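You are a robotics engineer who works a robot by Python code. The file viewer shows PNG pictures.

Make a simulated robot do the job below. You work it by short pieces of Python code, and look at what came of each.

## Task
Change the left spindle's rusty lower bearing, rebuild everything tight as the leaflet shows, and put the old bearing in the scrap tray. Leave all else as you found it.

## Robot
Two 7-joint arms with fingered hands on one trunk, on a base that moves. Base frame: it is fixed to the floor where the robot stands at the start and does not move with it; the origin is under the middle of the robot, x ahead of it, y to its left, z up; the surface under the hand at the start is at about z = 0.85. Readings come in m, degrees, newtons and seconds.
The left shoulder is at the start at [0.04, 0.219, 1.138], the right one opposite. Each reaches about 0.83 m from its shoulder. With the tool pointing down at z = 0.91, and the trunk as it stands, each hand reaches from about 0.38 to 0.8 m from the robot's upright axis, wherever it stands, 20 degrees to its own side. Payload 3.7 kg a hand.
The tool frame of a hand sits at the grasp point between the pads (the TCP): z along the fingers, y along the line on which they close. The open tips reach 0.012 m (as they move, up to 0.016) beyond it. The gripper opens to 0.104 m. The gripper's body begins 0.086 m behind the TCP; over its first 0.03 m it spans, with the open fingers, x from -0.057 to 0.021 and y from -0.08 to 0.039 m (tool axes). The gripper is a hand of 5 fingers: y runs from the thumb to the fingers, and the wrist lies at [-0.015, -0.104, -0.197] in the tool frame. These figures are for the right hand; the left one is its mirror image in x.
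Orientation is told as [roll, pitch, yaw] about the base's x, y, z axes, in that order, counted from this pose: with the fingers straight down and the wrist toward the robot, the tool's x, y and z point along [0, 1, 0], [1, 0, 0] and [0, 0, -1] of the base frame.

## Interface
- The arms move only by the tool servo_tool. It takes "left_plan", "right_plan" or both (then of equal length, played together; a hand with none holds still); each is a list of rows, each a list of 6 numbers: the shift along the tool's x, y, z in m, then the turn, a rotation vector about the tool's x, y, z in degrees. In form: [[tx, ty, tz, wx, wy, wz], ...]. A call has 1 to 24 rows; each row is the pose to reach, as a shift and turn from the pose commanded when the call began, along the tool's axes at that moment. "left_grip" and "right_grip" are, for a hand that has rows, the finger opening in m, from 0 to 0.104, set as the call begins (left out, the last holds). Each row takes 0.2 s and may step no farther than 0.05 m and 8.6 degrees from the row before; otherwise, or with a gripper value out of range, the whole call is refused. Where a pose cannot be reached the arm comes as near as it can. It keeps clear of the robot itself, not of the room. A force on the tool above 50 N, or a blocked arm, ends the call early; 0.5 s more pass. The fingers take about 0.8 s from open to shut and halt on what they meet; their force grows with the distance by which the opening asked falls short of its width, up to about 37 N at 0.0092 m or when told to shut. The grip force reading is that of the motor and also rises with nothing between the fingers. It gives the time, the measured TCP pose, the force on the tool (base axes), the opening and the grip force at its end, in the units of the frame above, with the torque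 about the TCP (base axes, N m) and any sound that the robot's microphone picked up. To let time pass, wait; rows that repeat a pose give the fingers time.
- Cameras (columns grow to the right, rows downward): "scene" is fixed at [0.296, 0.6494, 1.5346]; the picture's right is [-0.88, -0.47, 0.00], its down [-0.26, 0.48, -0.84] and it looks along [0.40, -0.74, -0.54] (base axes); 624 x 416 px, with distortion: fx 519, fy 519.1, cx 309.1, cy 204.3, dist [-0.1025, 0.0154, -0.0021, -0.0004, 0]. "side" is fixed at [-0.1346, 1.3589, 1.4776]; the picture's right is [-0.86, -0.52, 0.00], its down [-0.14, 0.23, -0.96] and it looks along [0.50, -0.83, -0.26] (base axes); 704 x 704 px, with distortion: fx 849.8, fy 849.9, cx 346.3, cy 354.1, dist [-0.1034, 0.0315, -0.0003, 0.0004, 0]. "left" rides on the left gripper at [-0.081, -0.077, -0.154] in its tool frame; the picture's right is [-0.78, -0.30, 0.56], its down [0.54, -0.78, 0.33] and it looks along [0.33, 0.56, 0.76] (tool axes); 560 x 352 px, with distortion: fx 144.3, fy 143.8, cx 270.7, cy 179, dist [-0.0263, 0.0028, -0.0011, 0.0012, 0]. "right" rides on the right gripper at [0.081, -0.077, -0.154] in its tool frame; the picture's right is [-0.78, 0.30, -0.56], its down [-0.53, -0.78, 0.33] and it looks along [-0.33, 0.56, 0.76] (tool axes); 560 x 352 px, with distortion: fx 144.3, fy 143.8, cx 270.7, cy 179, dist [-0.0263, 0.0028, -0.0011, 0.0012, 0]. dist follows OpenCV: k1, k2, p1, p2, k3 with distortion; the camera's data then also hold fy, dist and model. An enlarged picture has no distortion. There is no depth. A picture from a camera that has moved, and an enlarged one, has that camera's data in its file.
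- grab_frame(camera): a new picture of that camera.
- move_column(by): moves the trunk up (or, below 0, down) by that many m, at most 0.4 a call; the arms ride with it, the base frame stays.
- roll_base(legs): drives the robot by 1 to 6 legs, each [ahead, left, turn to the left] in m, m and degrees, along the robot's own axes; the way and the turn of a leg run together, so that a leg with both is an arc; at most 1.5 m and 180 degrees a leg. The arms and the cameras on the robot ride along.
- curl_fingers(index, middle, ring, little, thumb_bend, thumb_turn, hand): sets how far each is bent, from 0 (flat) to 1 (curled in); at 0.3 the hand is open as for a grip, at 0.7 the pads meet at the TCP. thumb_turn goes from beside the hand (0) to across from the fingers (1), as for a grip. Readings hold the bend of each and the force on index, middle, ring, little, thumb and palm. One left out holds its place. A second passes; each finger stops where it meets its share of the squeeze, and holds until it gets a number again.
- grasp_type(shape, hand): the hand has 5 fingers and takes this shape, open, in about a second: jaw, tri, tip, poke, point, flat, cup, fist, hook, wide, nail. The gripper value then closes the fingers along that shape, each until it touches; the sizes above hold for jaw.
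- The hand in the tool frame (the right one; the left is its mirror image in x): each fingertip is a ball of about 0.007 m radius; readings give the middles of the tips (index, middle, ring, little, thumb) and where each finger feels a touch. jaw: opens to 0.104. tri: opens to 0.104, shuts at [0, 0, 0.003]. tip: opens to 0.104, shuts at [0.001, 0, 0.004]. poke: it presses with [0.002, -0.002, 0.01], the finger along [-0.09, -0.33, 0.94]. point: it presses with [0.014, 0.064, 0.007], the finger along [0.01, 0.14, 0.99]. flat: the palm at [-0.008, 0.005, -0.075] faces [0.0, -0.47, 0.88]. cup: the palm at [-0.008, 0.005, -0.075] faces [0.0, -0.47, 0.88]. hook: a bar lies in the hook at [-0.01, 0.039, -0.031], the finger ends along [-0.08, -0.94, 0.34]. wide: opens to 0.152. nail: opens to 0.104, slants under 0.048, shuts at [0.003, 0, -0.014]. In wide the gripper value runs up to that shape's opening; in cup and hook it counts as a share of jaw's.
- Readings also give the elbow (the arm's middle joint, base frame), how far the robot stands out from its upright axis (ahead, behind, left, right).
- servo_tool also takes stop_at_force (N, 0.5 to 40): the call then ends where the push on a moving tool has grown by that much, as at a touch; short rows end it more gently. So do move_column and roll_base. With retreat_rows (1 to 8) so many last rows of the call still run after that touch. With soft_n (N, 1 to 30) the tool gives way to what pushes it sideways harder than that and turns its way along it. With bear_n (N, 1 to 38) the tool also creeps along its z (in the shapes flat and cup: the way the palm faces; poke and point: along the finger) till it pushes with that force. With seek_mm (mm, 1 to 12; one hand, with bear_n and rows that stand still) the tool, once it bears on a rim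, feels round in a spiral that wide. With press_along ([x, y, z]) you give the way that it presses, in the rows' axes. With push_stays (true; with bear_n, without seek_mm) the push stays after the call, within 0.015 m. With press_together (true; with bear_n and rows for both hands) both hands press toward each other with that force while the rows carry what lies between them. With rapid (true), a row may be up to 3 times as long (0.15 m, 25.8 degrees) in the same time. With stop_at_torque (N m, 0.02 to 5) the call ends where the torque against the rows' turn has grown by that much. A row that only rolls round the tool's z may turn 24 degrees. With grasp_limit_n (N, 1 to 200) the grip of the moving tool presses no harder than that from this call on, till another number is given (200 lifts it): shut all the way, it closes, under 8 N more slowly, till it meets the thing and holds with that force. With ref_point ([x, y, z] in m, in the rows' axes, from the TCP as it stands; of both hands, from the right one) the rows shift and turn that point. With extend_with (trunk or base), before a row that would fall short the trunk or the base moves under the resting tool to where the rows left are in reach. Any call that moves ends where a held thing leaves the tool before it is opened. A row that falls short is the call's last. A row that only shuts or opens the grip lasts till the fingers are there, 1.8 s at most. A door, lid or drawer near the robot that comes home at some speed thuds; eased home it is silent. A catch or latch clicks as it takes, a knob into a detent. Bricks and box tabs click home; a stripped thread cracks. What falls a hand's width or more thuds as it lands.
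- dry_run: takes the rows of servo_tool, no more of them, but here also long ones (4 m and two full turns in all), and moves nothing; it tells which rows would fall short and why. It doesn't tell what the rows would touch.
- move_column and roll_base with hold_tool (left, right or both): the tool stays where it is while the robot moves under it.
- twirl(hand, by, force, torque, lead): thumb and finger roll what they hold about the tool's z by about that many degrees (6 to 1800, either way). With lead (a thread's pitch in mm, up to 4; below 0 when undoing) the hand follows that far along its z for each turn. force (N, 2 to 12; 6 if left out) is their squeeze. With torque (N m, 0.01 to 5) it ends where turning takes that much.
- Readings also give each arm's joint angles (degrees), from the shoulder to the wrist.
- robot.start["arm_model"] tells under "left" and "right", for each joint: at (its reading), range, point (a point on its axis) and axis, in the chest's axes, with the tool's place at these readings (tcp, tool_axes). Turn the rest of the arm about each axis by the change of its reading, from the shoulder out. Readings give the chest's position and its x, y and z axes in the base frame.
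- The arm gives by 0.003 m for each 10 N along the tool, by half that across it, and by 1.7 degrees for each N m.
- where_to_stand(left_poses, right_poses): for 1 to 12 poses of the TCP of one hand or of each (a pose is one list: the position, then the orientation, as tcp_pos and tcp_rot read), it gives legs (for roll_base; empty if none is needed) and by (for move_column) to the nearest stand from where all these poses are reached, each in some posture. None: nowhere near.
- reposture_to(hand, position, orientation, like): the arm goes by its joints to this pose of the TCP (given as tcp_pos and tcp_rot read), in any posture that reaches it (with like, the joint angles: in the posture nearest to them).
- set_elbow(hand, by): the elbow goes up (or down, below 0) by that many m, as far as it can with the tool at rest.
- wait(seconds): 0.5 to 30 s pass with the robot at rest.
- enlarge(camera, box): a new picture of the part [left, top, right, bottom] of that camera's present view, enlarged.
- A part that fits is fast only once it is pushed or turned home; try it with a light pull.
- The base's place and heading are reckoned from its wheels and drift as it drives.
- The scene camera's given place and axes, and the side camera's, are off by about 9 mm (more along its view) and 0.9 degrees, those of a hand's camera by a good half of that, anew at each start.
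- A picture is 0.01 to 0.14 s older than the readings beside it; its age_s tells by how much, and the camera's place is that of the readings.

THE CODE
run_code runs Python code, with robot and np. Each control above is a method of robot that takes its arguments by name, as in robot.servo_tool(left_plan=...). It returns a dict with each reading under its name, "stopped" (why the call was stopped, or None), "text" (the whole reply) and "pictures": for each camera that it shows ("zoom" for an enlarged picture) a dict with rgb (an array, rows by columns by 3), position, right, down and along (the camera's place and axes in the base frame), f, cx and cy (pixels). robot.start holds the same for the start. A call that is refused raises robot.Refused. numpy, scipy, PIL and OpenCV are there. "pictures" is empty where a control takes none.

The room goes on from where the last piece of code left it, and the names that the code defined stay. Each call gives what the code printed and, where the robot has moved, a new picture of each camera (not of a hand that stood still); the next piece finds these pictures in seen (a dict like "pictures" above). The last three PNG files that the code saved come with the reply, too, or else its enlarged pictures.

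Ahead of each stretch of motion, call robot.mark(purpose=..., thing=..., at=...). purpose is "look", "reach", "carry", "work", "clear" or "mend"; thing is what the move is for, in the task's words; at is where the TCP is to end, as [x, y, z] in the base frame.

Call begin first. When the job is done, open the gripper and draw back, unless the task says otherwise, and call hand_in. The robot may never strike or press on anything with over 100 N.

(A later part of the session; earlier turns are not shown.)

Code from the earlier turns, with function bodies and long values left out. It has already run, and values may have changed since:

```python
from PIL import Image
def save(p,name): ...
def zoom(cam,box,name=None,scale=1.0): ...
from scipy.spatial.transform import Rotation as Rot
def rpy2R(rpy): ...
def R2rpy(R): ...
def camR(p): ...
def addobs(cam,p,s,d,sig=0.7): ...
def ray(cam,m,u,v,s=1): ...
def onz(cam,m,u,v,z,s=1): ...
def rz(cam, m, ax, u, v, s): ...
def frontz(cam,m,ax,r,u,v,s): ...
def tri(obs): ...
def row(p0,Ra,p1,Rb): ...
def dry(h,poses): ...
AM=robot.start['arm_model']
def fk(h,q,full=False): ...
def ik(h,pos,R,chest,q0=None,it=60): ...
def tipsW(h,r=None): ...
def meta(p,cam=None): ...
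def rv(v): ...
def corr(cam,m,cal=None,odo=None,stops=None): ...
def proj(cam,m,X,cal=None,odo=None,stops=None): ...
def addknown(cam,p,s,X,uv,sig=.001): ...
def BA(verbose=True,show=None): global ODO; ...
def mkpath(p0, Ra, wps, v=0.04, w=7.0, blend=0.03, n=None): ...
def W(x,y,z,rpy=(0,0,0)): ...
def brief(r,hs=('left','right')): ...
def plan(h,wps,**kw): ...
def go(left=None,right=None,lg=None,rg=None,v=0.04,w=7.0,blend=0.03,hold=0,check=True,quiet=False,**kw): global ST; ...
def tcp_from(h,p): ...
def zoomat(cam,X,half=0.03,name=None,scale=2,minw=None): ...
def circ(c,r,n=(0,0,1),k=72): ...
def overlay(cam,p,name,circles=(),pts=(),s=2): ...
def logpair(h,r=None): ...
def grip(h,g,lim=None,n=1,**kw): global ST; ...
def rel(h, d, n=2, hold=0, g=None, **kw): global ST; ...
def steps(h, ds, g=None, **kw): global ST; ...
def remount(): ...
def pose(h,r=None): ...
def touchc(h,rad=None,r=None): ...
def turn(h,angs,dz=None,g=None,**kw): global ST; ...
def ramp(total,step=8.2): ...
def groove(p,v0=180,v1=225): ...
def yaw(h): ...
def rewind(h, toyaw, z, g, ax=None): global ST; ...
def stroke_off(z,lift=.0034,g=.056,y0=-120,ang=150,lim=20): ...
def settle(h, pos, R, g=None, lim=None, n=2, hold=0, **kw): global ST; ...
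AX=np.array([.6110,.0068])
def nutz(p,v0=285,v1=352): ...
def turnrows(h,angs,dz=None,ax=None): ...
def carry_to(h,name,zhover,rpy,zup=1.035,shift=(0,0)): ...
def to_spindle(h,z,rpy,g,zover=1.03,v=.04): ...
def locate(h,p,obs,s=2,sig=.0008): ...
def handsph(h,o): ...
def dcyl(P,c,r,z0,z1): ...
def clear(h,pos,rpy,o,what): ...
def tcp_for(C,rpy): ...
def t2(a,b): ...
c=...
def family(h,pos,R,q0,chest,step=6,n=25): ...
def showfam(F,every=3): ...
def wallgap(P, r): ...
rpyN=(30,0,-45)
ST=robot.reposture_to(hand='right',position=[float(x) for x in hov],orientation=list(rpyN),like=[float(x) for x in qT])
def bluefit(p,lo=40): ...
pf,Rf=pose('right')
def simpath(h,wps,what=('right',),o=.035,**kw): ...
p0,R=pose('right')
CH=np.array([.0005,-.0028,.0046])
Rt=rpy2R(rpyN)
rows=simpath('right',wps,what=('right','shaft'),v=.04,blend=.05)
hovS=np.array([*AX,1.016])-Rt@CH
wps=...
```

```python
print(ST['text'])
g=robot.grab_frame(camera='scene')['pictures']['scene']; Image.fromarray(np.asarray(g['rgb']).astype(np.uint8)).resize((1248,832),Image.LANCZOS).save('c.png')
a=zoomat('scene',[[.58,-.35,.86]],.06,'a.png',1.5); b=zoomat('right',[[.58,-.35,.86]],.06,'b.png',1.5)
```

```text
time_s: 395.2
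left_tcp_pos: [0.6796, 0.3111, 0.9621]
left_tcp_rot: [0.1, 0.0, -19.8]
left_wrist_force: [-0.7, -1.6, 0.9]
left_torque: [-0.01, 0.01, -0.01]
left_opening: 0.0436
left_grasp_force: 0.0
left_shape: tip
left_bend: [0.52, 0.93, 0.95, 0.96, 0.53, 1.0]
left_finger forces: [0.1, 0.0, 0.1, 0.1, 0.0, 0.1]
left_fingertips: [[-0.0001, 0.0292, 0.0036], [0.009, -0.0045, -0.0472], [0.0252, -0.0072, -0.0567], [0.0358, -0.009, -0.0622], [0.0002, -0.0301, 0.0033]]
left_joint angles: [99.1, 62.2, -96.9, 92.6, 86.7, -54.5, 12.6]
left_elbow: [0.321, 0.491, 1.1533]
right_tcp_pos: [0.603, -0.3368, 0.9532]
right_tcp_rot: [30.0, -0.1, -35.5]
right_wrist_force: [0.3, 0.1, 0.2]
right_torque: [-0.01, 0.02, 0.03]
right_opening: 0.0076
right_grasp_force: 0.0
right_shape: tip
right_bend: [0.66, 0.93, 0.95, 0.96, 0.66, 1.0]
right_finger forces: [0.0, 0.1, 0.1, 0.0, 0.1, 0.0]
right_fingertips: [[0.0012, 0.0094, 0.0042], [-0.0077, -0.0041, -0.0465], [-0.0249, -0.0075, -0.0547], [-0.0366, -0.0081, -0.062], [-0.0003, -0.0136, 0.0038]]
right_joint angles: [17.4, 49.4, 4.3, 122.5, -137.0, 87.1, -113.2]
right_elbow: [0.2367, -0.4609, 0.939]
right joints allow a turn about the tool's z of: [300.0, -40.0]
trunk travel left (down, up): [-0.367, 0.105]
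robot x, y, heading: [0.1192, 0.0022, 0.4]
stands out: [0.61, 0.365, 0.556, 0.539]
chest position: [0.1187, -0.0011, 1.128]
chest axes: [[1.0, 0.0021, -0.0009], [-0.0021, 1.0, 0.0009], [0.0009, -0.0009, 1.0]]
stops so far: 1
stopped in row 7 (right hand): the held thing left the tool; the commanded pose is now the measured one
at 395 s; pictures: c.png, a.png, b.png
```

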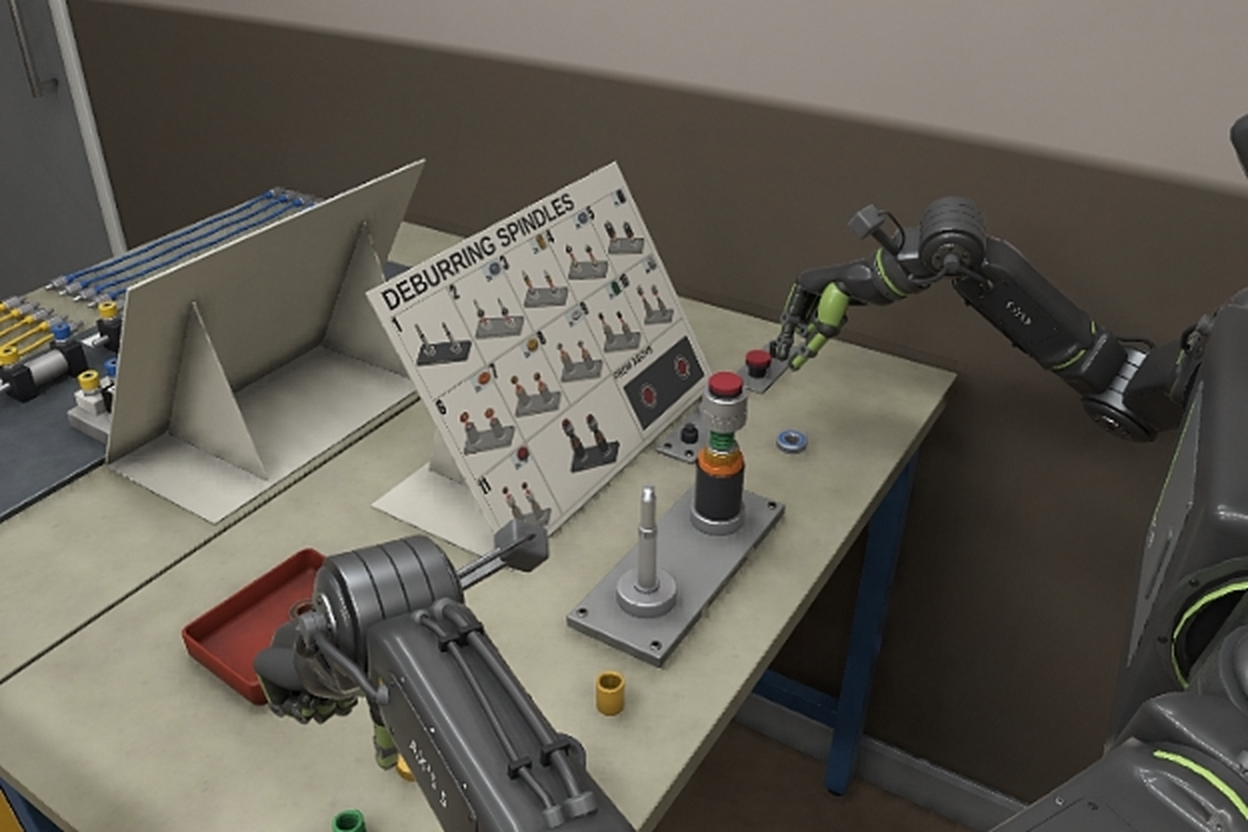

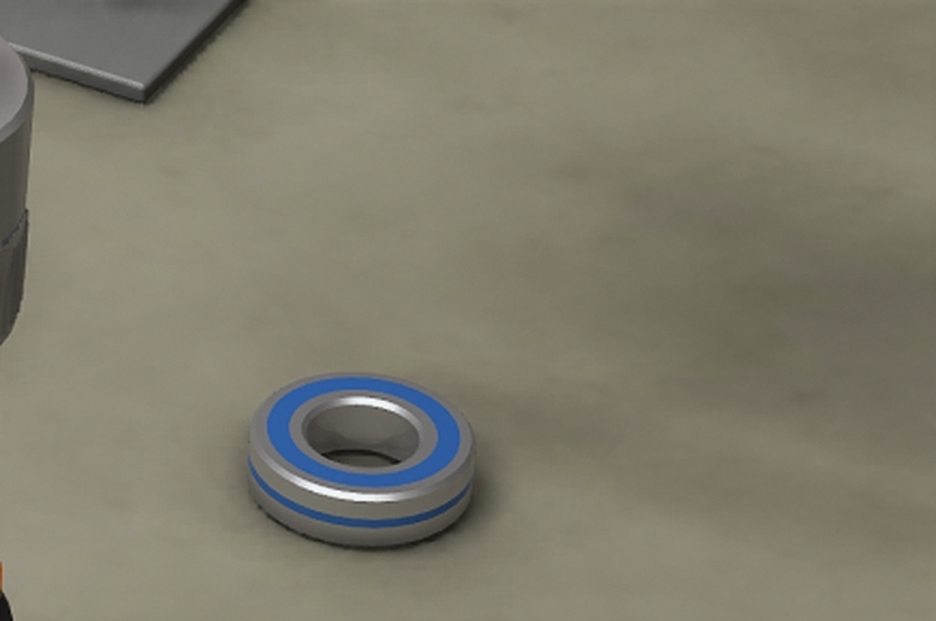

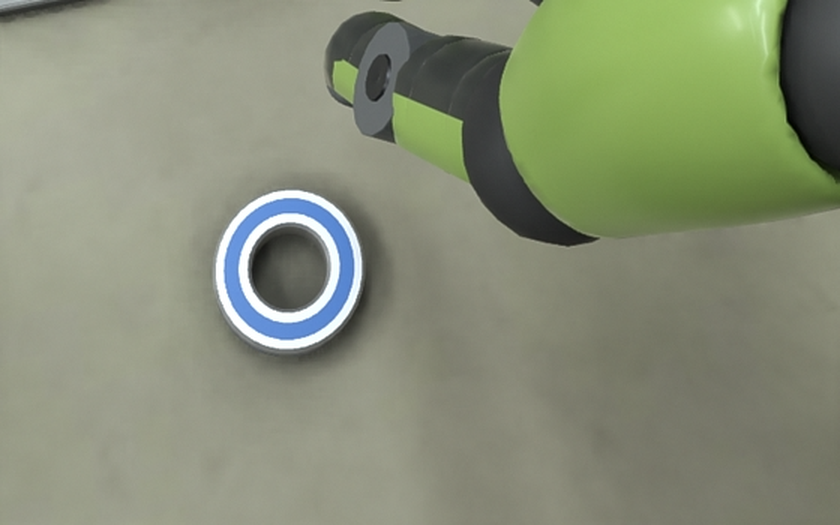

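```python
X1=onz('right',meta(b),289.5,268.5,.8612,1.5); X2=onz('scene',meta(a),363,430,.8612,1.5); print(X1,X2)
NB2=(X1+X2)/2
qR=np.array(ST['right_joint angles']); chest=np.array(ST['chest position'])
for yaw in(-30,-10,10):
    for z in(.862,.93):
        print(yaw,z); F=family('right',[NB2[0],NB2[1],z],rpy2R([0,0,yaw]),qR,chest,step=5,n=12)
        for q,e,w,m in F[::2]:
            if m>-3: print('  q',np.round(q),'elbow',np.round(e,3),'margin',round(m))
```

```text
[ 0.5829 -0.314   0.8612] [ 0.5842 -0.3129  0.8612]
-30 0.862
  q [  55.   63.  -62.  120. -142.   89.  -98.] elbow [ 0.292 -0.494  1.045] margin 22
  q [  49.   61.  -55.  120. -143.   91. -101.] elbow [ 0.289 -0.49   1.029] margin 21
  q [  43.   59.  -48.  120. -145.   93. -104.] elbow [ 0.286 -0.484  1.012] margin 19
  q [  38.   57.  -41.  120. -148.   95. -108.] elbow [ 0.284 -0.477  0.993] margin 16
  q [  34.   53.  -35.  120. -150.   97. -111.] elbow [ 0.281 -0.467  0.974] margin 14
  q [  30.   49.  -29.  120. -153.  100. -116.] elbow [ 0.279 -0.454  0.954] margin 11
  q [  27.   45.  -23.  120. -157.  102. -121.] elbow [ 0.277 -0.438  0.933] margin 7
  q [  25.   40.  -18.  120. -161.  104. -126.] elbow [ 0.276 -0.42   0.914] margin 3
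  q [  23.   35.  -14.  120. -165.  105. -131.] elbow [ 0.276 -0.399  0.896] margin -1
-30 0.93
  q [  66.   64.  -62.  121. -132.   95. -101.] elbow [ 0.301 -0.497  1.075] margin 20
  q [  60.   62.  -55.  121. -134.   97. -103.] elbow [ 0.302 -0.493  1.059] margin 18
  q [  55.   60.  -48.  121. -136.  100. -106.] elbow [ 0.303 -0.488  1.042] margin 15
  q [  50.   58.  -41.  121. -139.  103. -109.] elbow [ 0.304 -0.48   1.024] margin 12
  q [  45.   54.  -35.  121. -142.  105. -112.] elbow [ 0.305 -0.471  1.005] margin 10
  q [  41.   51.  -29.  121. -145.  108. -116.] elbow [ 0.307 -0.459  0.985] margin 7
  q [  38.   47.  -23.  121. -149.  111. -121.] elbow [ 0.31  -0.444  0.965] margin 4
  q [  36.   42.  -19.  121. -154.  114. -126.] elbow [ 0.312 -0.427  0.946] margin 1
  q [  34.   37.  -14.  121. -158.  116. -131.] elbow [ 0.316 -0.408  0.929] margin -1
  q [  33.   32.  -10.  121. -163.  117. -137.] elbow [ 0.319 -0.387  0.913] margin -2
-10 0.862
  q [  50.   69.  -57.  120. -136.   72. -119.] elbow [ 0.262 -0.509  1.053] margin 24
  q [  44.   67.  -50.  120. -137.   74. -121.] elbow [ 0.26  -0.506  1.039] margin 24
  q [  38.   65.  -43.  120. -138.   77. -124.] elbow [ 0.258 -0.501  1.024] margin 24
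  q [  33.   62.  -36.  120. -139.   79. -127.] elbow [ 0.256 -0.495  1.006] margin 24
  q [  29.   59.  -29.  120. -141.   82. -130.] elbow [ 0.254 -0.485  0.986] margin 23
  q [  25.   55.  -23.  120. -143.   85. -134.] elbow [ 0.253 -0.473  0.964] margin 21
  q [  22.   50.  -17.  120. -146.   88. -139.] elbow [ 0.253 -0.458  0.942] margin 18
  q [  20.   44.  -12.  120. -148.   92. -144.] elbow [ 0.254 -0.439  0.921] margin 16
  q [  19.   39.   -7.  120. -152.   95. -149.] elbow [ 0.255 -0.417  0.901] margin 12
  q [  18.   33.   -3.  120. -155.   97. -154.] elbow [ 0.258 -0.393  0.883] margin 9
  q [  18.   28.    1.  120. -159.  100. -160.] elbow [ 0.262 -0.367  0.868] margin 5
  q [  18.   22.    4.  120. -163.  102. -166.] elbow [ 0.268 -0.34   0.857] margin 1
-10 0.93
  q [  61.   70.  -57.  121. -126.   80. -122.] elbow [ 0.27  -0.512  1.08 ] margin 23
  q [  55.   68.  -50.  121. -127.   82. -123.] elbow [ 0.271 -0.509  1.066] margin 23
  q [  50.   66.  -43.  121. -129.   84. -125.] elbow [ 0.272 -0.505  1.051] margin 23
  q [  45.   64.  -36.  121. -130.   87. -128.] elbow [ 0.274 -0.499  1.033] margin 23
  q [  40.   60.  -29.  121. -132.   91. -131.] elbow [ 0.276 -0.49   1.014] margin 23
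  q [  36.   56.  -23.  121. -135.   94. -134.] elbow [ 0.279 -0.479  0.993] margin 21
  q [  33.   52.  -17.  121. -138.   98. -138.] elbow [ 0.283 -0.464  0.971] margin 17
  q [  31.   46.  -12.  121. -141.  101. -142.] elbow [ 0.288 -0.447  0.95 ] margin 14
  q [  30.   41.   -8.  121. -145.  105. -147.] elbow [ 0.294 -0.426  0.931] margin 10
  q [  29.   36.   -4.  121. -149.  108. -152.] elbow [ 0.3   -0.404  0.914] margin 7
  q [  29.   30.   -0.  121. -154.  111. -158.] elbow [ 0.306 -0.38   0.9  ] margin 4
  q [  29.   25.    3.  121. -159.  113. -163.] elbow [ 0.313 -0.355  0.888] margin 2
10 0.862
  q [  46.   72.  -53.  116. -123.   59. -145.] elbow [ 0.244 -0.517  1.062] margin 27
  q [  40.   71.  -46.  116. -124.   61. -147.] elbow [ 0.243 -0.514  1.049] margin 25
  q [  35.   69.  -39.  116. -125.   64. -149.] elbow [ 0.241 -0.51   1.034] margin 23
  q [  30.   66.  -31.  116. -126.   67. -151.] elbow [ 0.24  -0.505  1.017] margin 21
  q [  25.   62.  -25.  116. -127.   70. -154.] elbow [ 0.239 -0.497  0.998] margin 18
  q [  22.   58.  -18.  116. -129.   74. -157.] elbow [ 0.239 -0.485  0.976] margin 15
  q [  19.   53.  -13.  116. -131.   78. -161.] elbow [ 0.239 -0.47   0.953] margin 11
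  q [  18.   48.   -8.  116. -133.   83. -165.] elbow [ 0.242 -0.452  0.93 ] margin 7
  q [  17.   42.   -3.  116. -136.   87. -169.] elbow [ 0.246 -0.431  0.909] margin 3
  q [  17.   36.    1.  116. -140.   91. -174.] elbow [ 0.251 -0.407  0.891] margin -2
10 0.93
  q [  57.   74.  -53.  118. -114.   67. -147.] elbow [ 0.25  -0.519  1.083] margin 25
  q [  51.   72.  -45.  118. -115.   70. -148.] elbow [ 0.251 -0.517  1.071] margin 24
  q [  45.   70.  -38.  118. -116.   72. -150.] elbow [ 0.252 -0.513  1.057] margin 22
  q [  40.   67.  -31.  118. -118.   75. -151.] elbow [ 0.254 -0.508  1.04 ] margin 21
  q [  36.   64.  -24.  118. -120.   79. -153.] elbow [ 0.257 -0.5    1.021] margin 19
  q [  32.   60.  -18.  118. -122.   83. -156.] elbow [ 0.261 -0.49   0.999] margin 16
  q [  30.   55.  -12.  118. -125.   88. -159.] elbow [ 0.267 -0.475  0.977] margin 13
  q [  28.   49.   -7.  118. -128.   93. -162.] elbow [ 0.273 -0.458  0.955] margin 10
  q [  28.   44.   -3.  118. -131.   97. -166.] elbow [ 0.281 -0.438  0.935] margin 6
  q [  28.   38.    1.  118. -135.  102. -170.] elbow [ 0.29  -0.415  0.917] margin 2
at 395 s; pictures: none, as the robot has not moved
```

```python
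robot.mark(purpose='mend',thing='new bearing',at=[.5835,-.3135,.862])
ST=robot.grasp_type(shape='tri',hand='right'); print(ST['right_fingertips'],ST['right_opening'])
rpy2=(0,0,-12)
wps=[W(NB2[0]+.003,NB2[1]-.004,.915,(4,0,-15)),W(NB2[0],NB2[1],.878,rpy2)]
simpath('right',wps,what=('right','table'),v=.03,blend=.02)
go(right=wps,rg=.05,v=.03,blend=.02); print(ST['right_elbow'],ST['right_joint angles'],ST['right_fingertips'])
pf,Rf=pose('right'); print(pf,R2rpy(Rf)); T=np.array(ST['right_fingertips']); tips=pf+T[[0,1,4]]@Rf.T
a=zoomat('scene',[NB2+[0,0,.008]],.045,None); b=zoomat('right',[NB2+[0,0,.008]],.04,None)
overlay('scene',a,'a.png',pts=list(tips)+[NB2],s=1.5); overlay('right',b,'b.png',pts=list(tips)+[NB2],s=1.5)
```

```text
[[0.0079, 0.0535, 0.0047], [-0.0102, 0.0563, 0.0029], [-0.0249, -0.0075, -0.0547], [-0.0366, -0.0081, -0.062], [0.0001, -0.0567, 0.0017]] 0.0963
[ 0.603 -0.335  0.949] [  18.   50.    2.  122. -137.   87. -115.] el [ 0.241 -0.462  0.944] m 22 err 0.0 {'right': (151, 25), 'table': (87, 4)}
[ 0.599 -0.331  0.942] [  20.   51.   -2.  121. -137.   88. -119.] el [ 0.245 -0.465  0.951] m 23 err 0.0 {'right': (136, 25), 'table': (80, 4)}
[ 0.596 -0.328  0.934] [  23.   52.   -5.  121. -137.   89. -123.] el [ 0.251 -0.468  0.958] m 23 err 0.0 {'right': (121, 25), 'table': (72, 4)}
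[ 0.592 -0.324  0.927] [  25.   53.  -10.  121. -137.   91. -126.] el [ 0.258 -0.469  0.963] m 23 err 0.0 {'right': (106, 25), 'table': (65, 4)}
[ 0.589 -0.321  0.92 ] [  28.   53.  -14.  121. -138.   92. -130.] el [ 0.265 -0.469  0.967] m 23 err 0.0 {'right': (91, 25), 'table': (57, 4)}
[ 0.586 -0.317  0.905] [  28.   53.  -17.  121. -140.   93. -133.] el [ 0.267 -0.467  0.967] m 22 err 0.0 {'right': (76, 25), 'table': (43, 0)}
[ 0.584 -0.314  0.887] [  27.   53.  -19.  121. -142.   91. -134.] el [ 0.262 -0.466  0.962] m 22 err 0.0 {'right': (66, 25), 'table': (25, 0)}
[ 0.584 -0.313  0.878] [  26.   53.  -20.  121. -144.   90. -134.] el [ 0.26  -0.466  0.96 ] m 20 err 0.0 {'right': (62, 25), 'table': (16, 0)}
t 398.5 stopped: None
  right [0.5823, -0.3132, 0.8781] [0.0, -0.1, -11.6] F [0.0, 0.6, -0.3] T [0.01, -0.03, 0.03] open 0.05 gf 0.1 ff [0.0, 0.1, 0.0, 0.0, 0.1, 0.0]
[0.2585, -0.4706, 0.9608] [25.7, 53.4, -20.2, 121.5, -142.9, 89.8, -133.7] [[0.0094, 0.0314, 0.0046], [-0.0089, 0.0315, 0.0043], [-0.0249, -0.0075, -0.0547], [-0.0352, -0.0081, -0.0614], [0.0003, -0.0325, 0.0029]]
[ 0.5824 -0.3132  0.8776] [ -0.062   -0.109  -11.5902]
at 399 s; pictures: scene, right, side, a.png, b.png
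```

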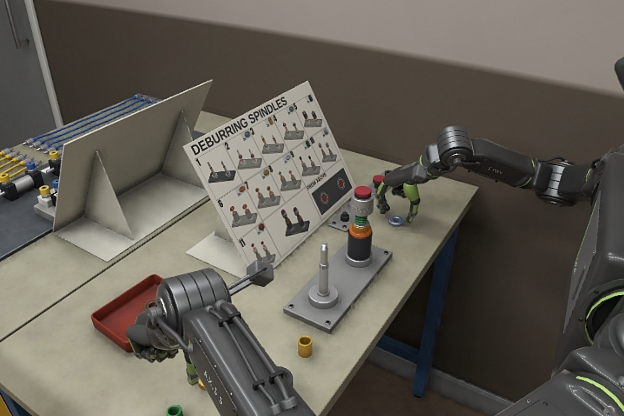

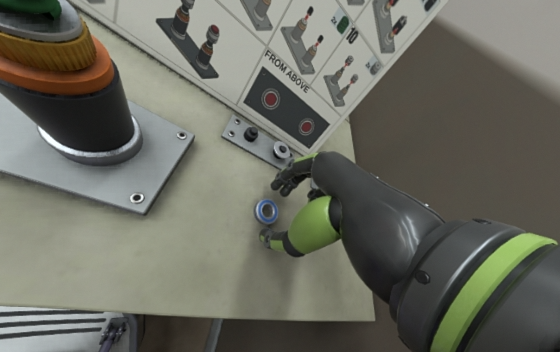

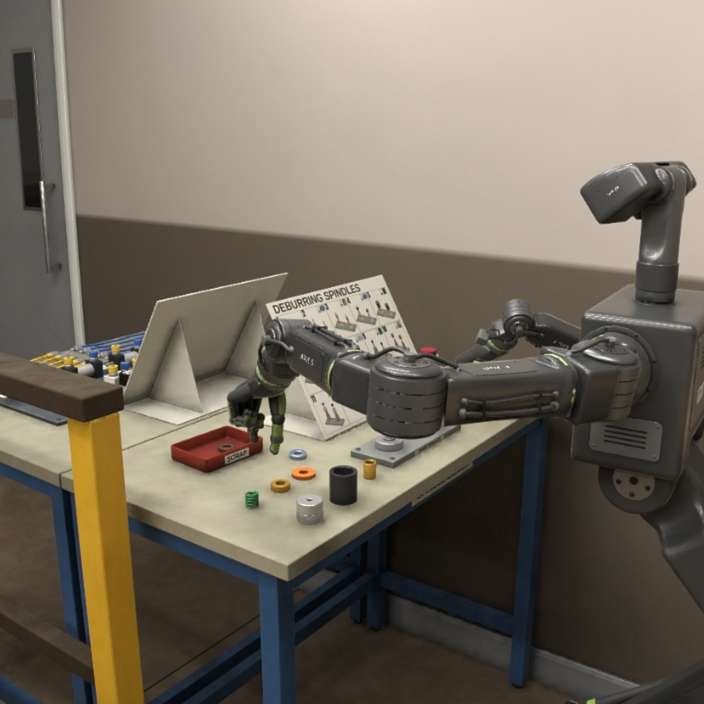

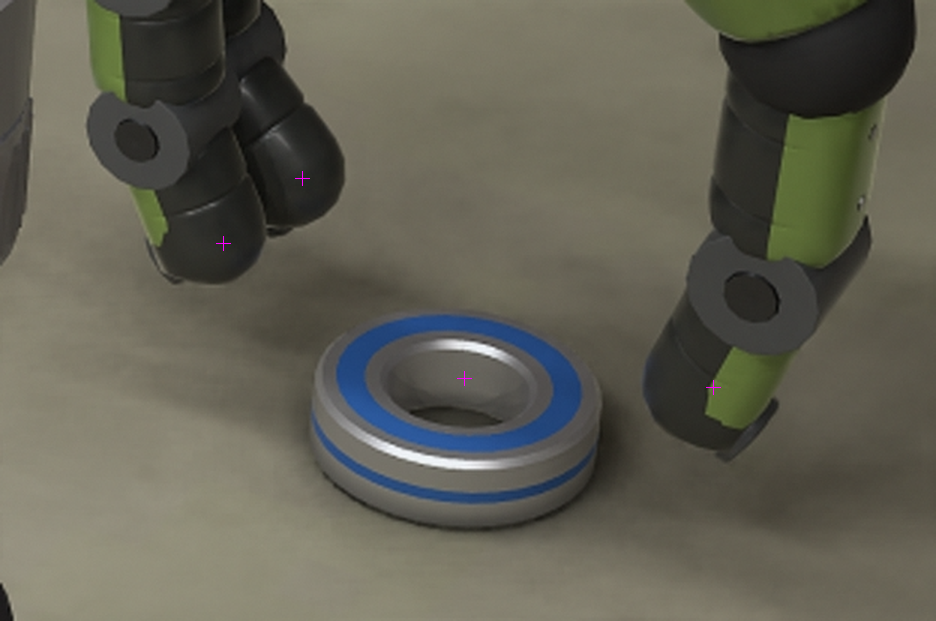

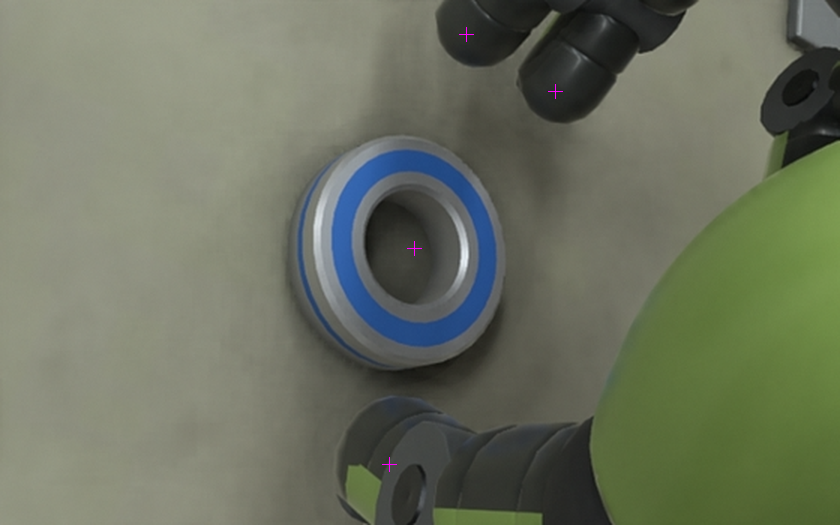

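```python
Xb=onz('right',meta(b),414.5,247,.8612,1.5); pc,Rc=tcp_from('right',b); print(Xb,Xb-pc)
d=Xb-pc; tg=pf+[d[0],d[1],0]; tg[2]=.8645
Rg=rpy2R([0,-1.2,-11.6])
go(right=[(tg,Rg)],rg=.044,v=.01)
ST=robot.servo_tool(right_plan=[[0]*6]*2,bear_n=3); brief(ST,['right']); print(ST.get('right_touch'),ST['right_fingertips'])
```

```text
[ 0.5837 -0.3134  0.8612] [ 0.0013 -0.     -0.0162]
t 399.5 stopped: None
  right [0.5857, -0.3131, 0.8638] [0.1, -0.7, -11.7] F [0.3, 0.1, -0.6] T [0.0, -0.03, -0.04] open 0.0434 gf 0.0 ff [0.0, 0.1, 0.1, 0.0, 0.1, 0.0]
t 400.3 stopped: None
  right [0.5849, -0.3128, 0.8631] [0.2, -0.8, -11.6] F [0.29, -0.07, -0.23] T [-0.02, 0.0, 0.02] open 0.0436 gf 0.2 ff [0.0, 0.0, 0.1, 0.0, 0.0, 0.0]
None [[0.009, 0.0298, 0.0043], [-0.0088, 0.0288, 0.0033], [-0.0249, -0.0075, -0.0547], [-0.0354, -0.0073, -0.0617], [-0.0004, -0.0298, 0.0026]]
at 400 s; pictures: scene, right, side
```

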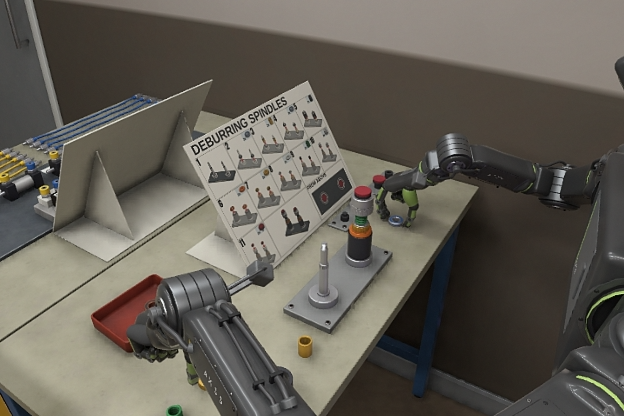

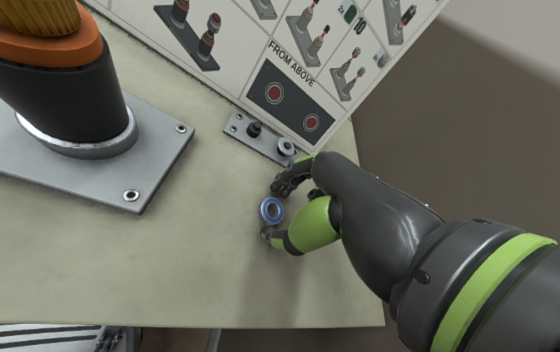

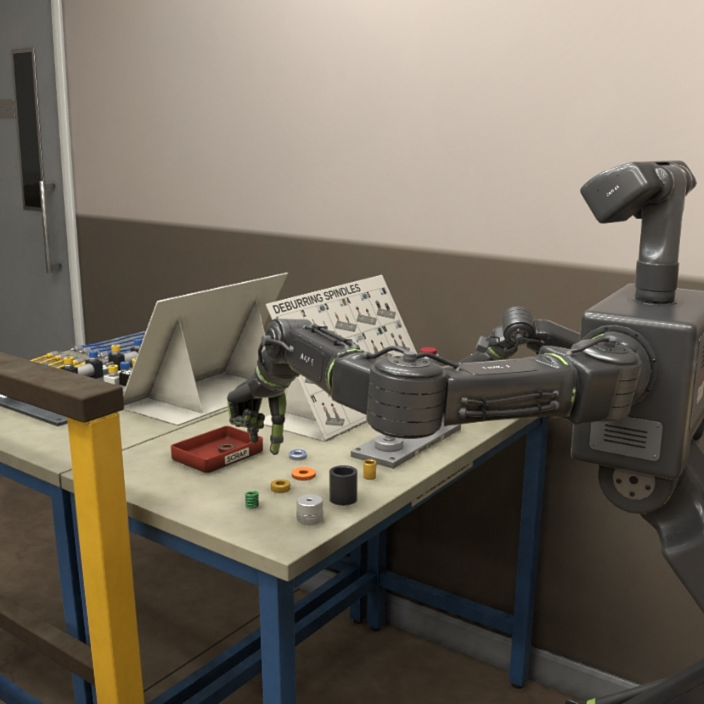

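```python
steps('right',[[-.0003,0,-.0012],[-.0006,0,-.0024],[-.0008,0,-.0036]],stop_at_force=3); print(ST.get('right_touch'))
ST=robot.servo_tool(right_plan=[[0]*6]*3,right_grip=0.0,grasp_limit_n=8,bear_n=3); brief(ST,['right']); print(ST.get('right_touch'),ST['right_fingertips'])
a=zoomat('scene',[NB2],.04,'a.png',1.5); b=zoomat('right',[NB2],.04,'b.png',1.5)
```

```text
t 401.6 stopped: stopped in row 3 (right hand): the force on the tool changed by as much as was asked; the commanded pose now lies on the row's line, as far along as the tool got
  right [0.5837, -0.3137, 0.8611] [0.0, -0.7, -11.7] F [-0.6, -0.3, 0.6] T [0.04, 0.02, 0.05] open 0.0435 gf 0.1 ff [0.0, 0.0, 0.0, 0.0, 0.7, 0.1]
[None, None, None, None, [0.0041, -0.034, 0.0123]]
t 403.9 stopped: None
  right [0.5838, -0.3132, 0.8607] [0.1, -0.7, -11.7] F [-0.42, 0.36, 3.1] T [0.04, 0.05, 0.0] open 0.0292 gf 7.9 ff [3.3, 3.4, 0.0, 0.1, 9.4, 0.0]
[[0.0059, 0.0155, 0.0038], [-0.006, 0.0145, 0.0037], None, None, [0.0009, -0.0203, 0.0048]] [[0.0095, 0.0204, 0.0039], [-0.0079, 0.0183, 0.0035], [-0.0252, -0.0048, -0.0656], [-0.0372, -0.0061, -0.0693], [-0.0004, -0.0233, 0.0035]]
at 404 s; pictures: scene, right, side, a.png, b.png
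```

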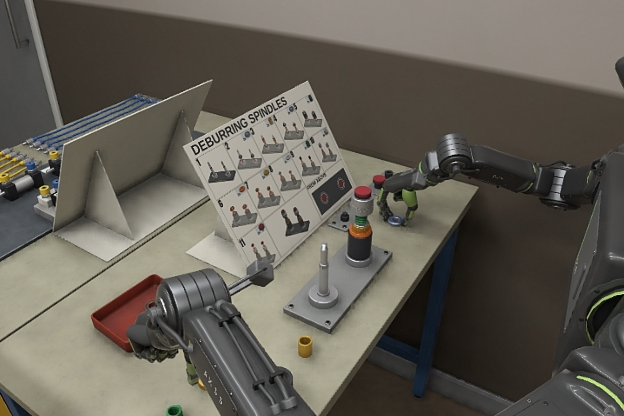

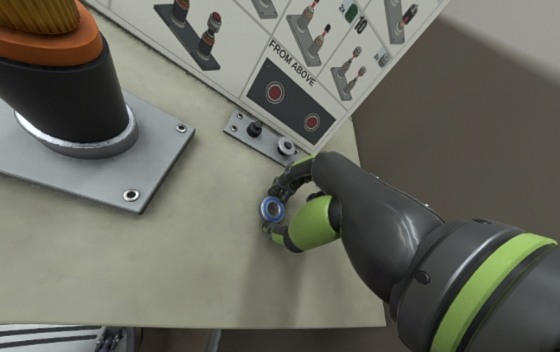

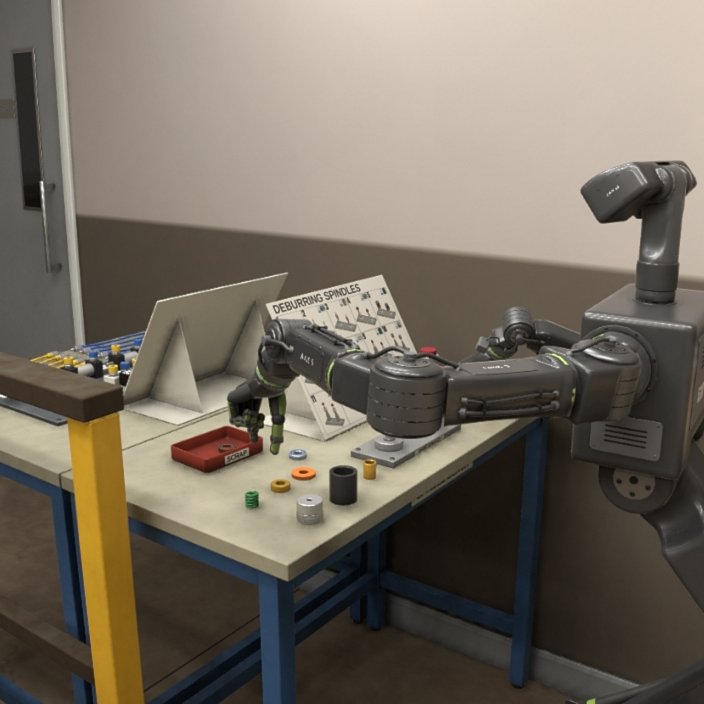

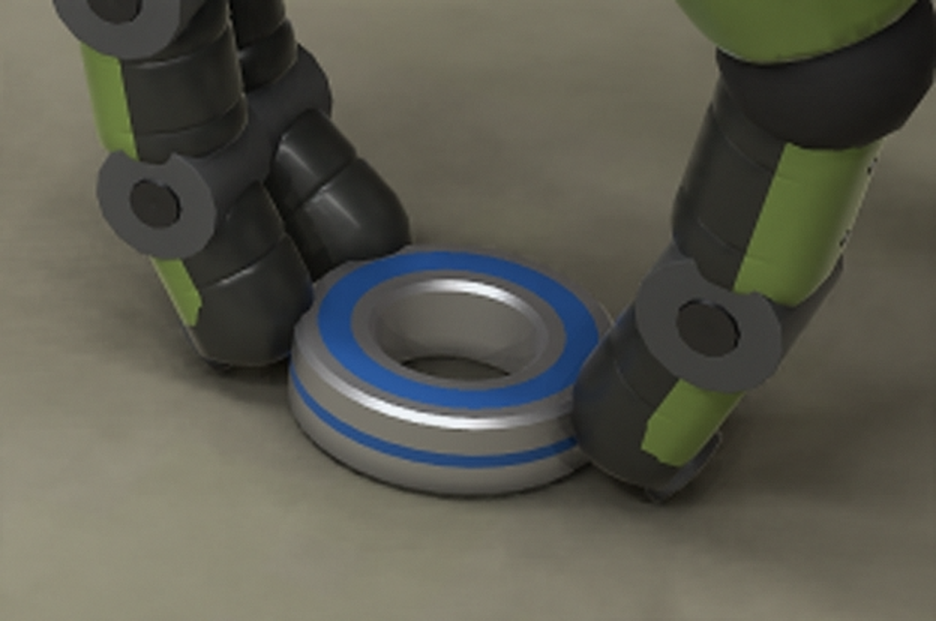

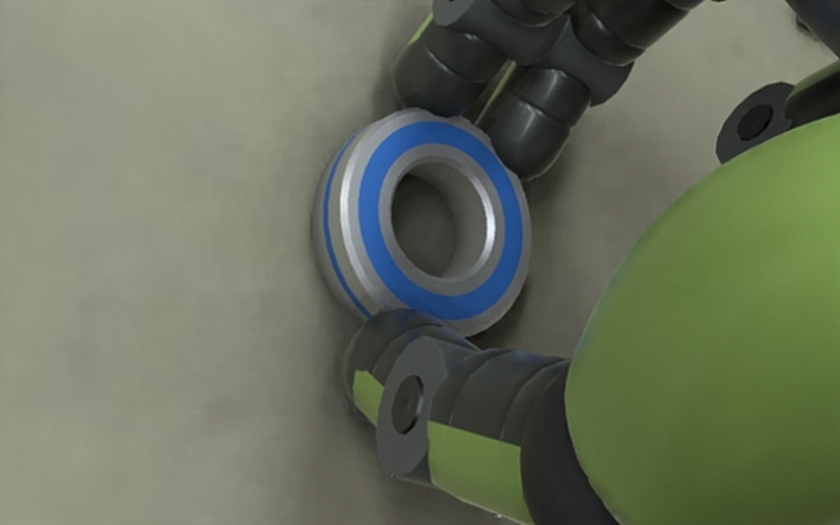

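```python
pf,Rg=pose('right'); ZG=pf[2]; BN0=b; print(pf,R2rpy(Rg))
steps('right',[[0,0,.004],[0,0,.010],[0,0,.014],[0,0,.014]]); touchc('right'); print(ST.get('right_touch'),ST['right_fingertips'])
pf,Rf=pose('right')
a=zoomat('scene',[NB2+[0,0,.012]],.04,'a.png',1.5); b=zoomat('right',[NB2+[0,0,pf[2]-ZG]],.04,'b.png',1.5)
rS=(0,-.7,15)
wps=[(pf+[0,0,.07],Rf),W(.595,-.235,1.075,(0,-.7,-2)),W(AX[0],AX[1]-.025,1.07,(0,-.7,10)),W(AX[0],AX[1],1.015,rS)]
rows=simpath('right',wps,what=('right','shaft'),v=.035,blend=.05); print(robot.dry_run(right_plan=rows)['text'])
```

```text
[ 0.5847 -0.3134  0.8617] [  0.1236  -0.6693 -11.6875]
t 404.7 stopped: None
  right [0.5846, -0.3126, 0.8737] [0.0, -0.8, -11.7] F [0.1, -0.8, -0.9] T [0.01, 0.02, -0.02] open 0.0292 gf 8.1 ff [3.3, 3.5, 0.0, 0.1, 6.6, 0.0]
   touch centre [ 1.9 -0.1 16.8] z [3.8 4.  2.7]
[[0.0059, 0.0163, 0.0038], [-0.0056, 0.015, 0.004], None, None, [0.0002, -0.0168, 0.0027]] [[0.0095, 0.0204, 0.0039], [-0.0079, 0.0183, 0.0035], [-0.0252, -0.0048, -0.0656], [-0.0366, -0.0049, -0.0708], [-0.0004, -0.0233, 0.0035]]
[ 0.584 -0.313  0.891] [  27.   53.  -20.  121. -143.   91. -134.] el [ 0.263 -0.467  0.964] m 21 err 0.0 {'right': (67, 25), 'shaft': (210, 25)}
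[ 0.584 -0.312  0.925] [  32.   53.  -19.  122. -139.   96. -135.] el [ 0.279 -0.467  0.974] m 19 err 0.0 {'right': (81, 25), 'shaft': (220, 25)}
[ 0.585 -0.304  0.957] [  39.   51.  -20.  122. -137.  102. -136.] el [ 0.3   -0.461  0.984] m 13 err 0.0 {'right': (99, 25), 'shaft': (229, 25)}
[ 0.588 -0.288  0.986] [  46.   49.  -21.  121. -134.  106. -137.] el [ 0.324 -0.451  0.994] m 9 err 0.0 {'right': (115, 20), 'shaft': (236, 25)}
[ 0.59  -0.271  1.015] [  52.   45.  -23.  120. -133.  111. -137.] el [ 0.349 -0.438  1.007] m 4 err 0.0 {'right': (107, 5), 'shaft': (245, 25)}
[ 0.592 -0.253  1.043] [  59.   42.  -25.  118. -131.  115. -138.] el [ 0.373 -0.424  1.022] m 0 err 0.0 {'right': (91, 0), 'shaft': (251, 0)}
[ 0.595 -0.228  1.064] [  66.   40.  -29.  116. -128.  115. -135.] el [ 0.392 -0.413  1.044] m 0 err 0.0074 {'right': (72, 0), 'shaft': (230, 0)}
[ 0.598 -0.197  1.073] [  70.   37.  -34.  115. -127.  115. -133.] el [ 0.408 -0.399  1.059] m 0 err 0.0056 {'right': (50, 0), 'shaft': (202, 0)}
[ 0.6   -0.163  1.073] [  73.   33.  -38.  114. -127.  115. -131.] el [ 0.422 -0.38   1.065] m 0 err 0.0024 {'right': (34, 0), 'shaft': (171, 0)}
[ 0.603 -0.13   1.073] [  74.   28.  -41.  112. -129.  115. -129.] el [ 0.435 -0.357  1.068] m 0 err 0.0005 {'right': (31, 4), 'shaft': (141, 0)}
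[ 0.605 -0.097  1.072] [  75.   24.  -44.  110. -130.  115. -128.] el [ 0.447 -0.333  1.071] m 0 err 0.0 {'right': (33, 4), 'shaft': (113, 0)}
[ 0.608 -0.063  1.071] [  77.   19.  -46.  107. -132.  114. -127.] el [ 0.456 -0.309  1.075] m 1 err 0.0 {'right': (50, 4), 'shaft': (88, 0)}
[ 0.61  -0.03   1.068] [  78.   15.  -48.  104. -133.  112. -127.] el [ 0.463 -0.285  1.077] m 3 err 0.0 {'right': (75, 4), 'shaft': (69, 0)}
[ 0.611 -0.007  1.045] [  75.   13.  -51.  104. -135.  109. -128.] el [ 0.462 -0.274  1.065] m 6 err 0.0 {'right': (80, 15), 'shaft': (42, 0)}
[0.611 0.002 1.025] [  73.   13.  -52.  104. -136.  106. -128.] el [ 0.46  -0.273  1.053] m 9 err 0.0 {'right': (76, 15), 'shaft': (23, 0)}
[0.611 0.007 1.015] [  72.   13.  -53.  104. -137.  105. -129.] el [ 0.458 -0.273  1.047] m 10 err 0.0 {'right': (76, 15), 'shaft': (16, 0)}
every row is in reach
right fingertips at the last pose, as now bent (base frame): [[0.629, 0.02, 1.012], [0.632, 0.003, 1.012], [0.612, -0.02, 1.08], [0.615, -0.031, 1.086], [0.589, 0.0, 1.012]]
at 405 s; pictures: scene, right, side, a.png, b.png
```

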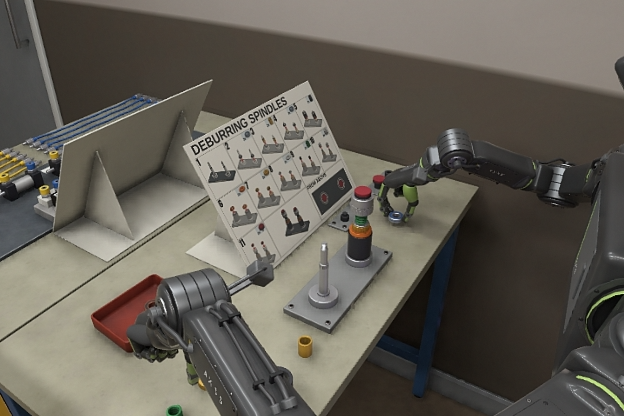

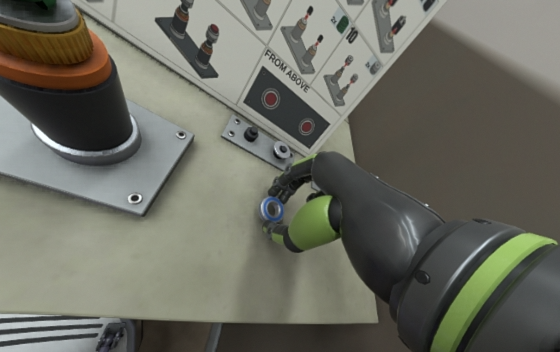

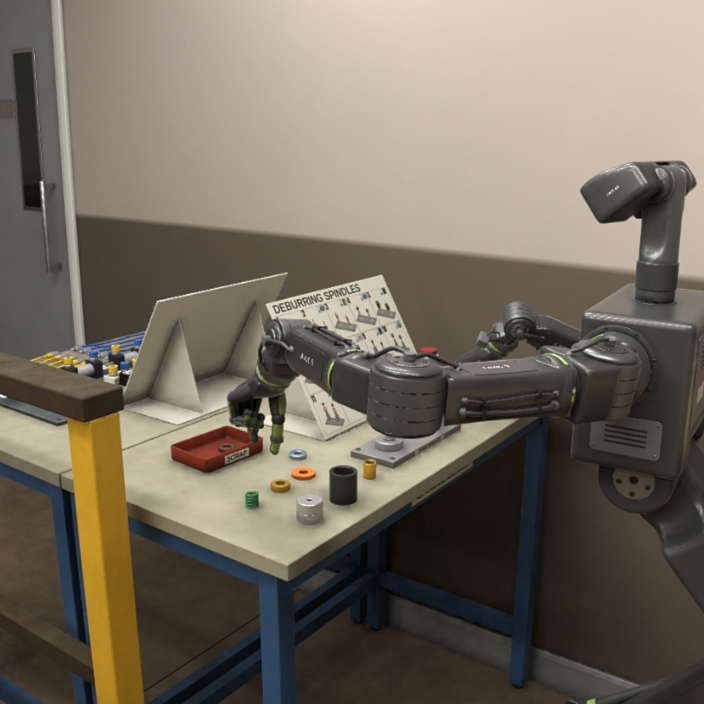

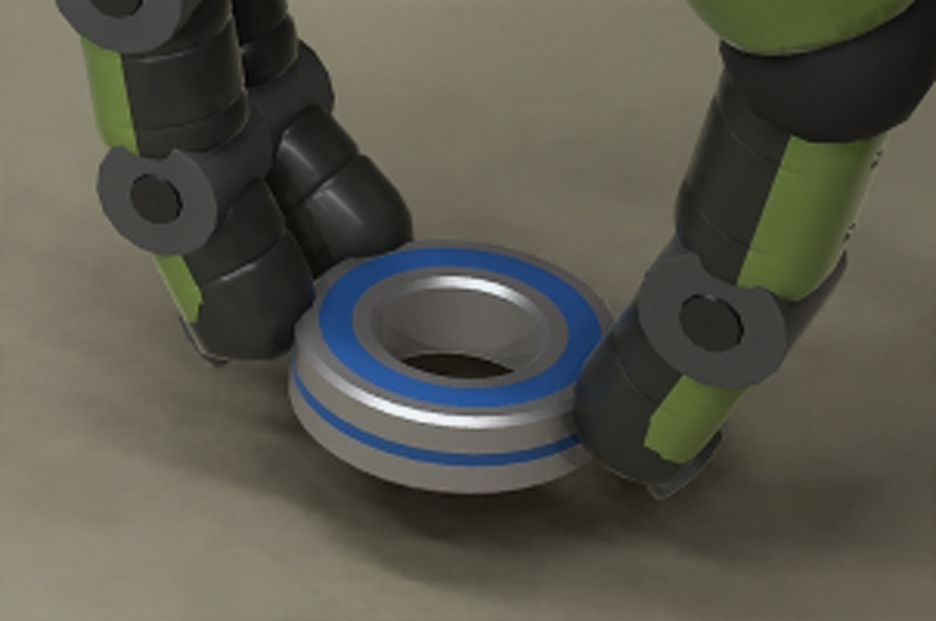

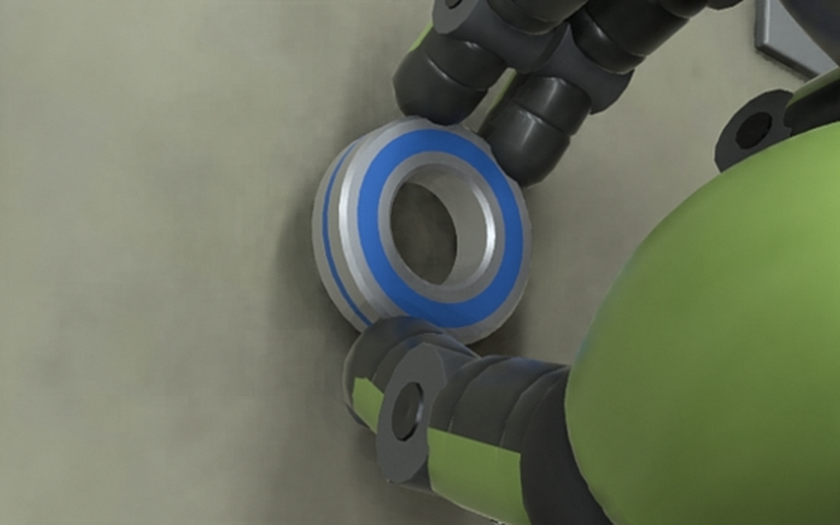

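```python
robot.mark(purpose='carry',thing='new bearing',at=[AX[0],AX[1],.922])
go(right=wps,v=.035,blend=.05); print(ST['right_elbow'],ST['right_joint angles'],ST.get('right_touch'),ST['chest position'])
pf,Rf=pose('right'); print('tcp',pf,R2rpy(Rf))
a=zoomat('scene',[[*AX,1.0]],.035,'a.png',1.5); b=zoomat('right',[pf-[0,0,.008]],.035,'b.png',1.5); d=zoomat('left',[[*AX,1.0]],.04,'c.png',1.5)
```

```text
t 408.9 stopped: None
  right [0.6111, 0.0046, 1.0172] [0.0, -0.9, 14.9] F [0.3, 0.6, -0.7] T [0.02, 0.0, 0.01] open 0.029 gf 7.9 ff [3.3, 3.4, 0.0, 0.0, 6.6, 0.0]
[0.4627, -0.3147, 1.1202] [87.5, 20.8, -70.7, 105.0, -122.6, 92.4, -117.2] [[0.0067, 0.0169, 0.0037], [-0.0056, 0.0151, 0.0039], None, None, [-0.0007, -0.017, 0.0025]] [0.12, 0.0022, 1.128]
tcp [0.6115 0.0042 1.0169] [ 0.041  -0.9042 14.9367]
at 409 s; pictures: scene, right, side, a.png, b.png, c.png
```

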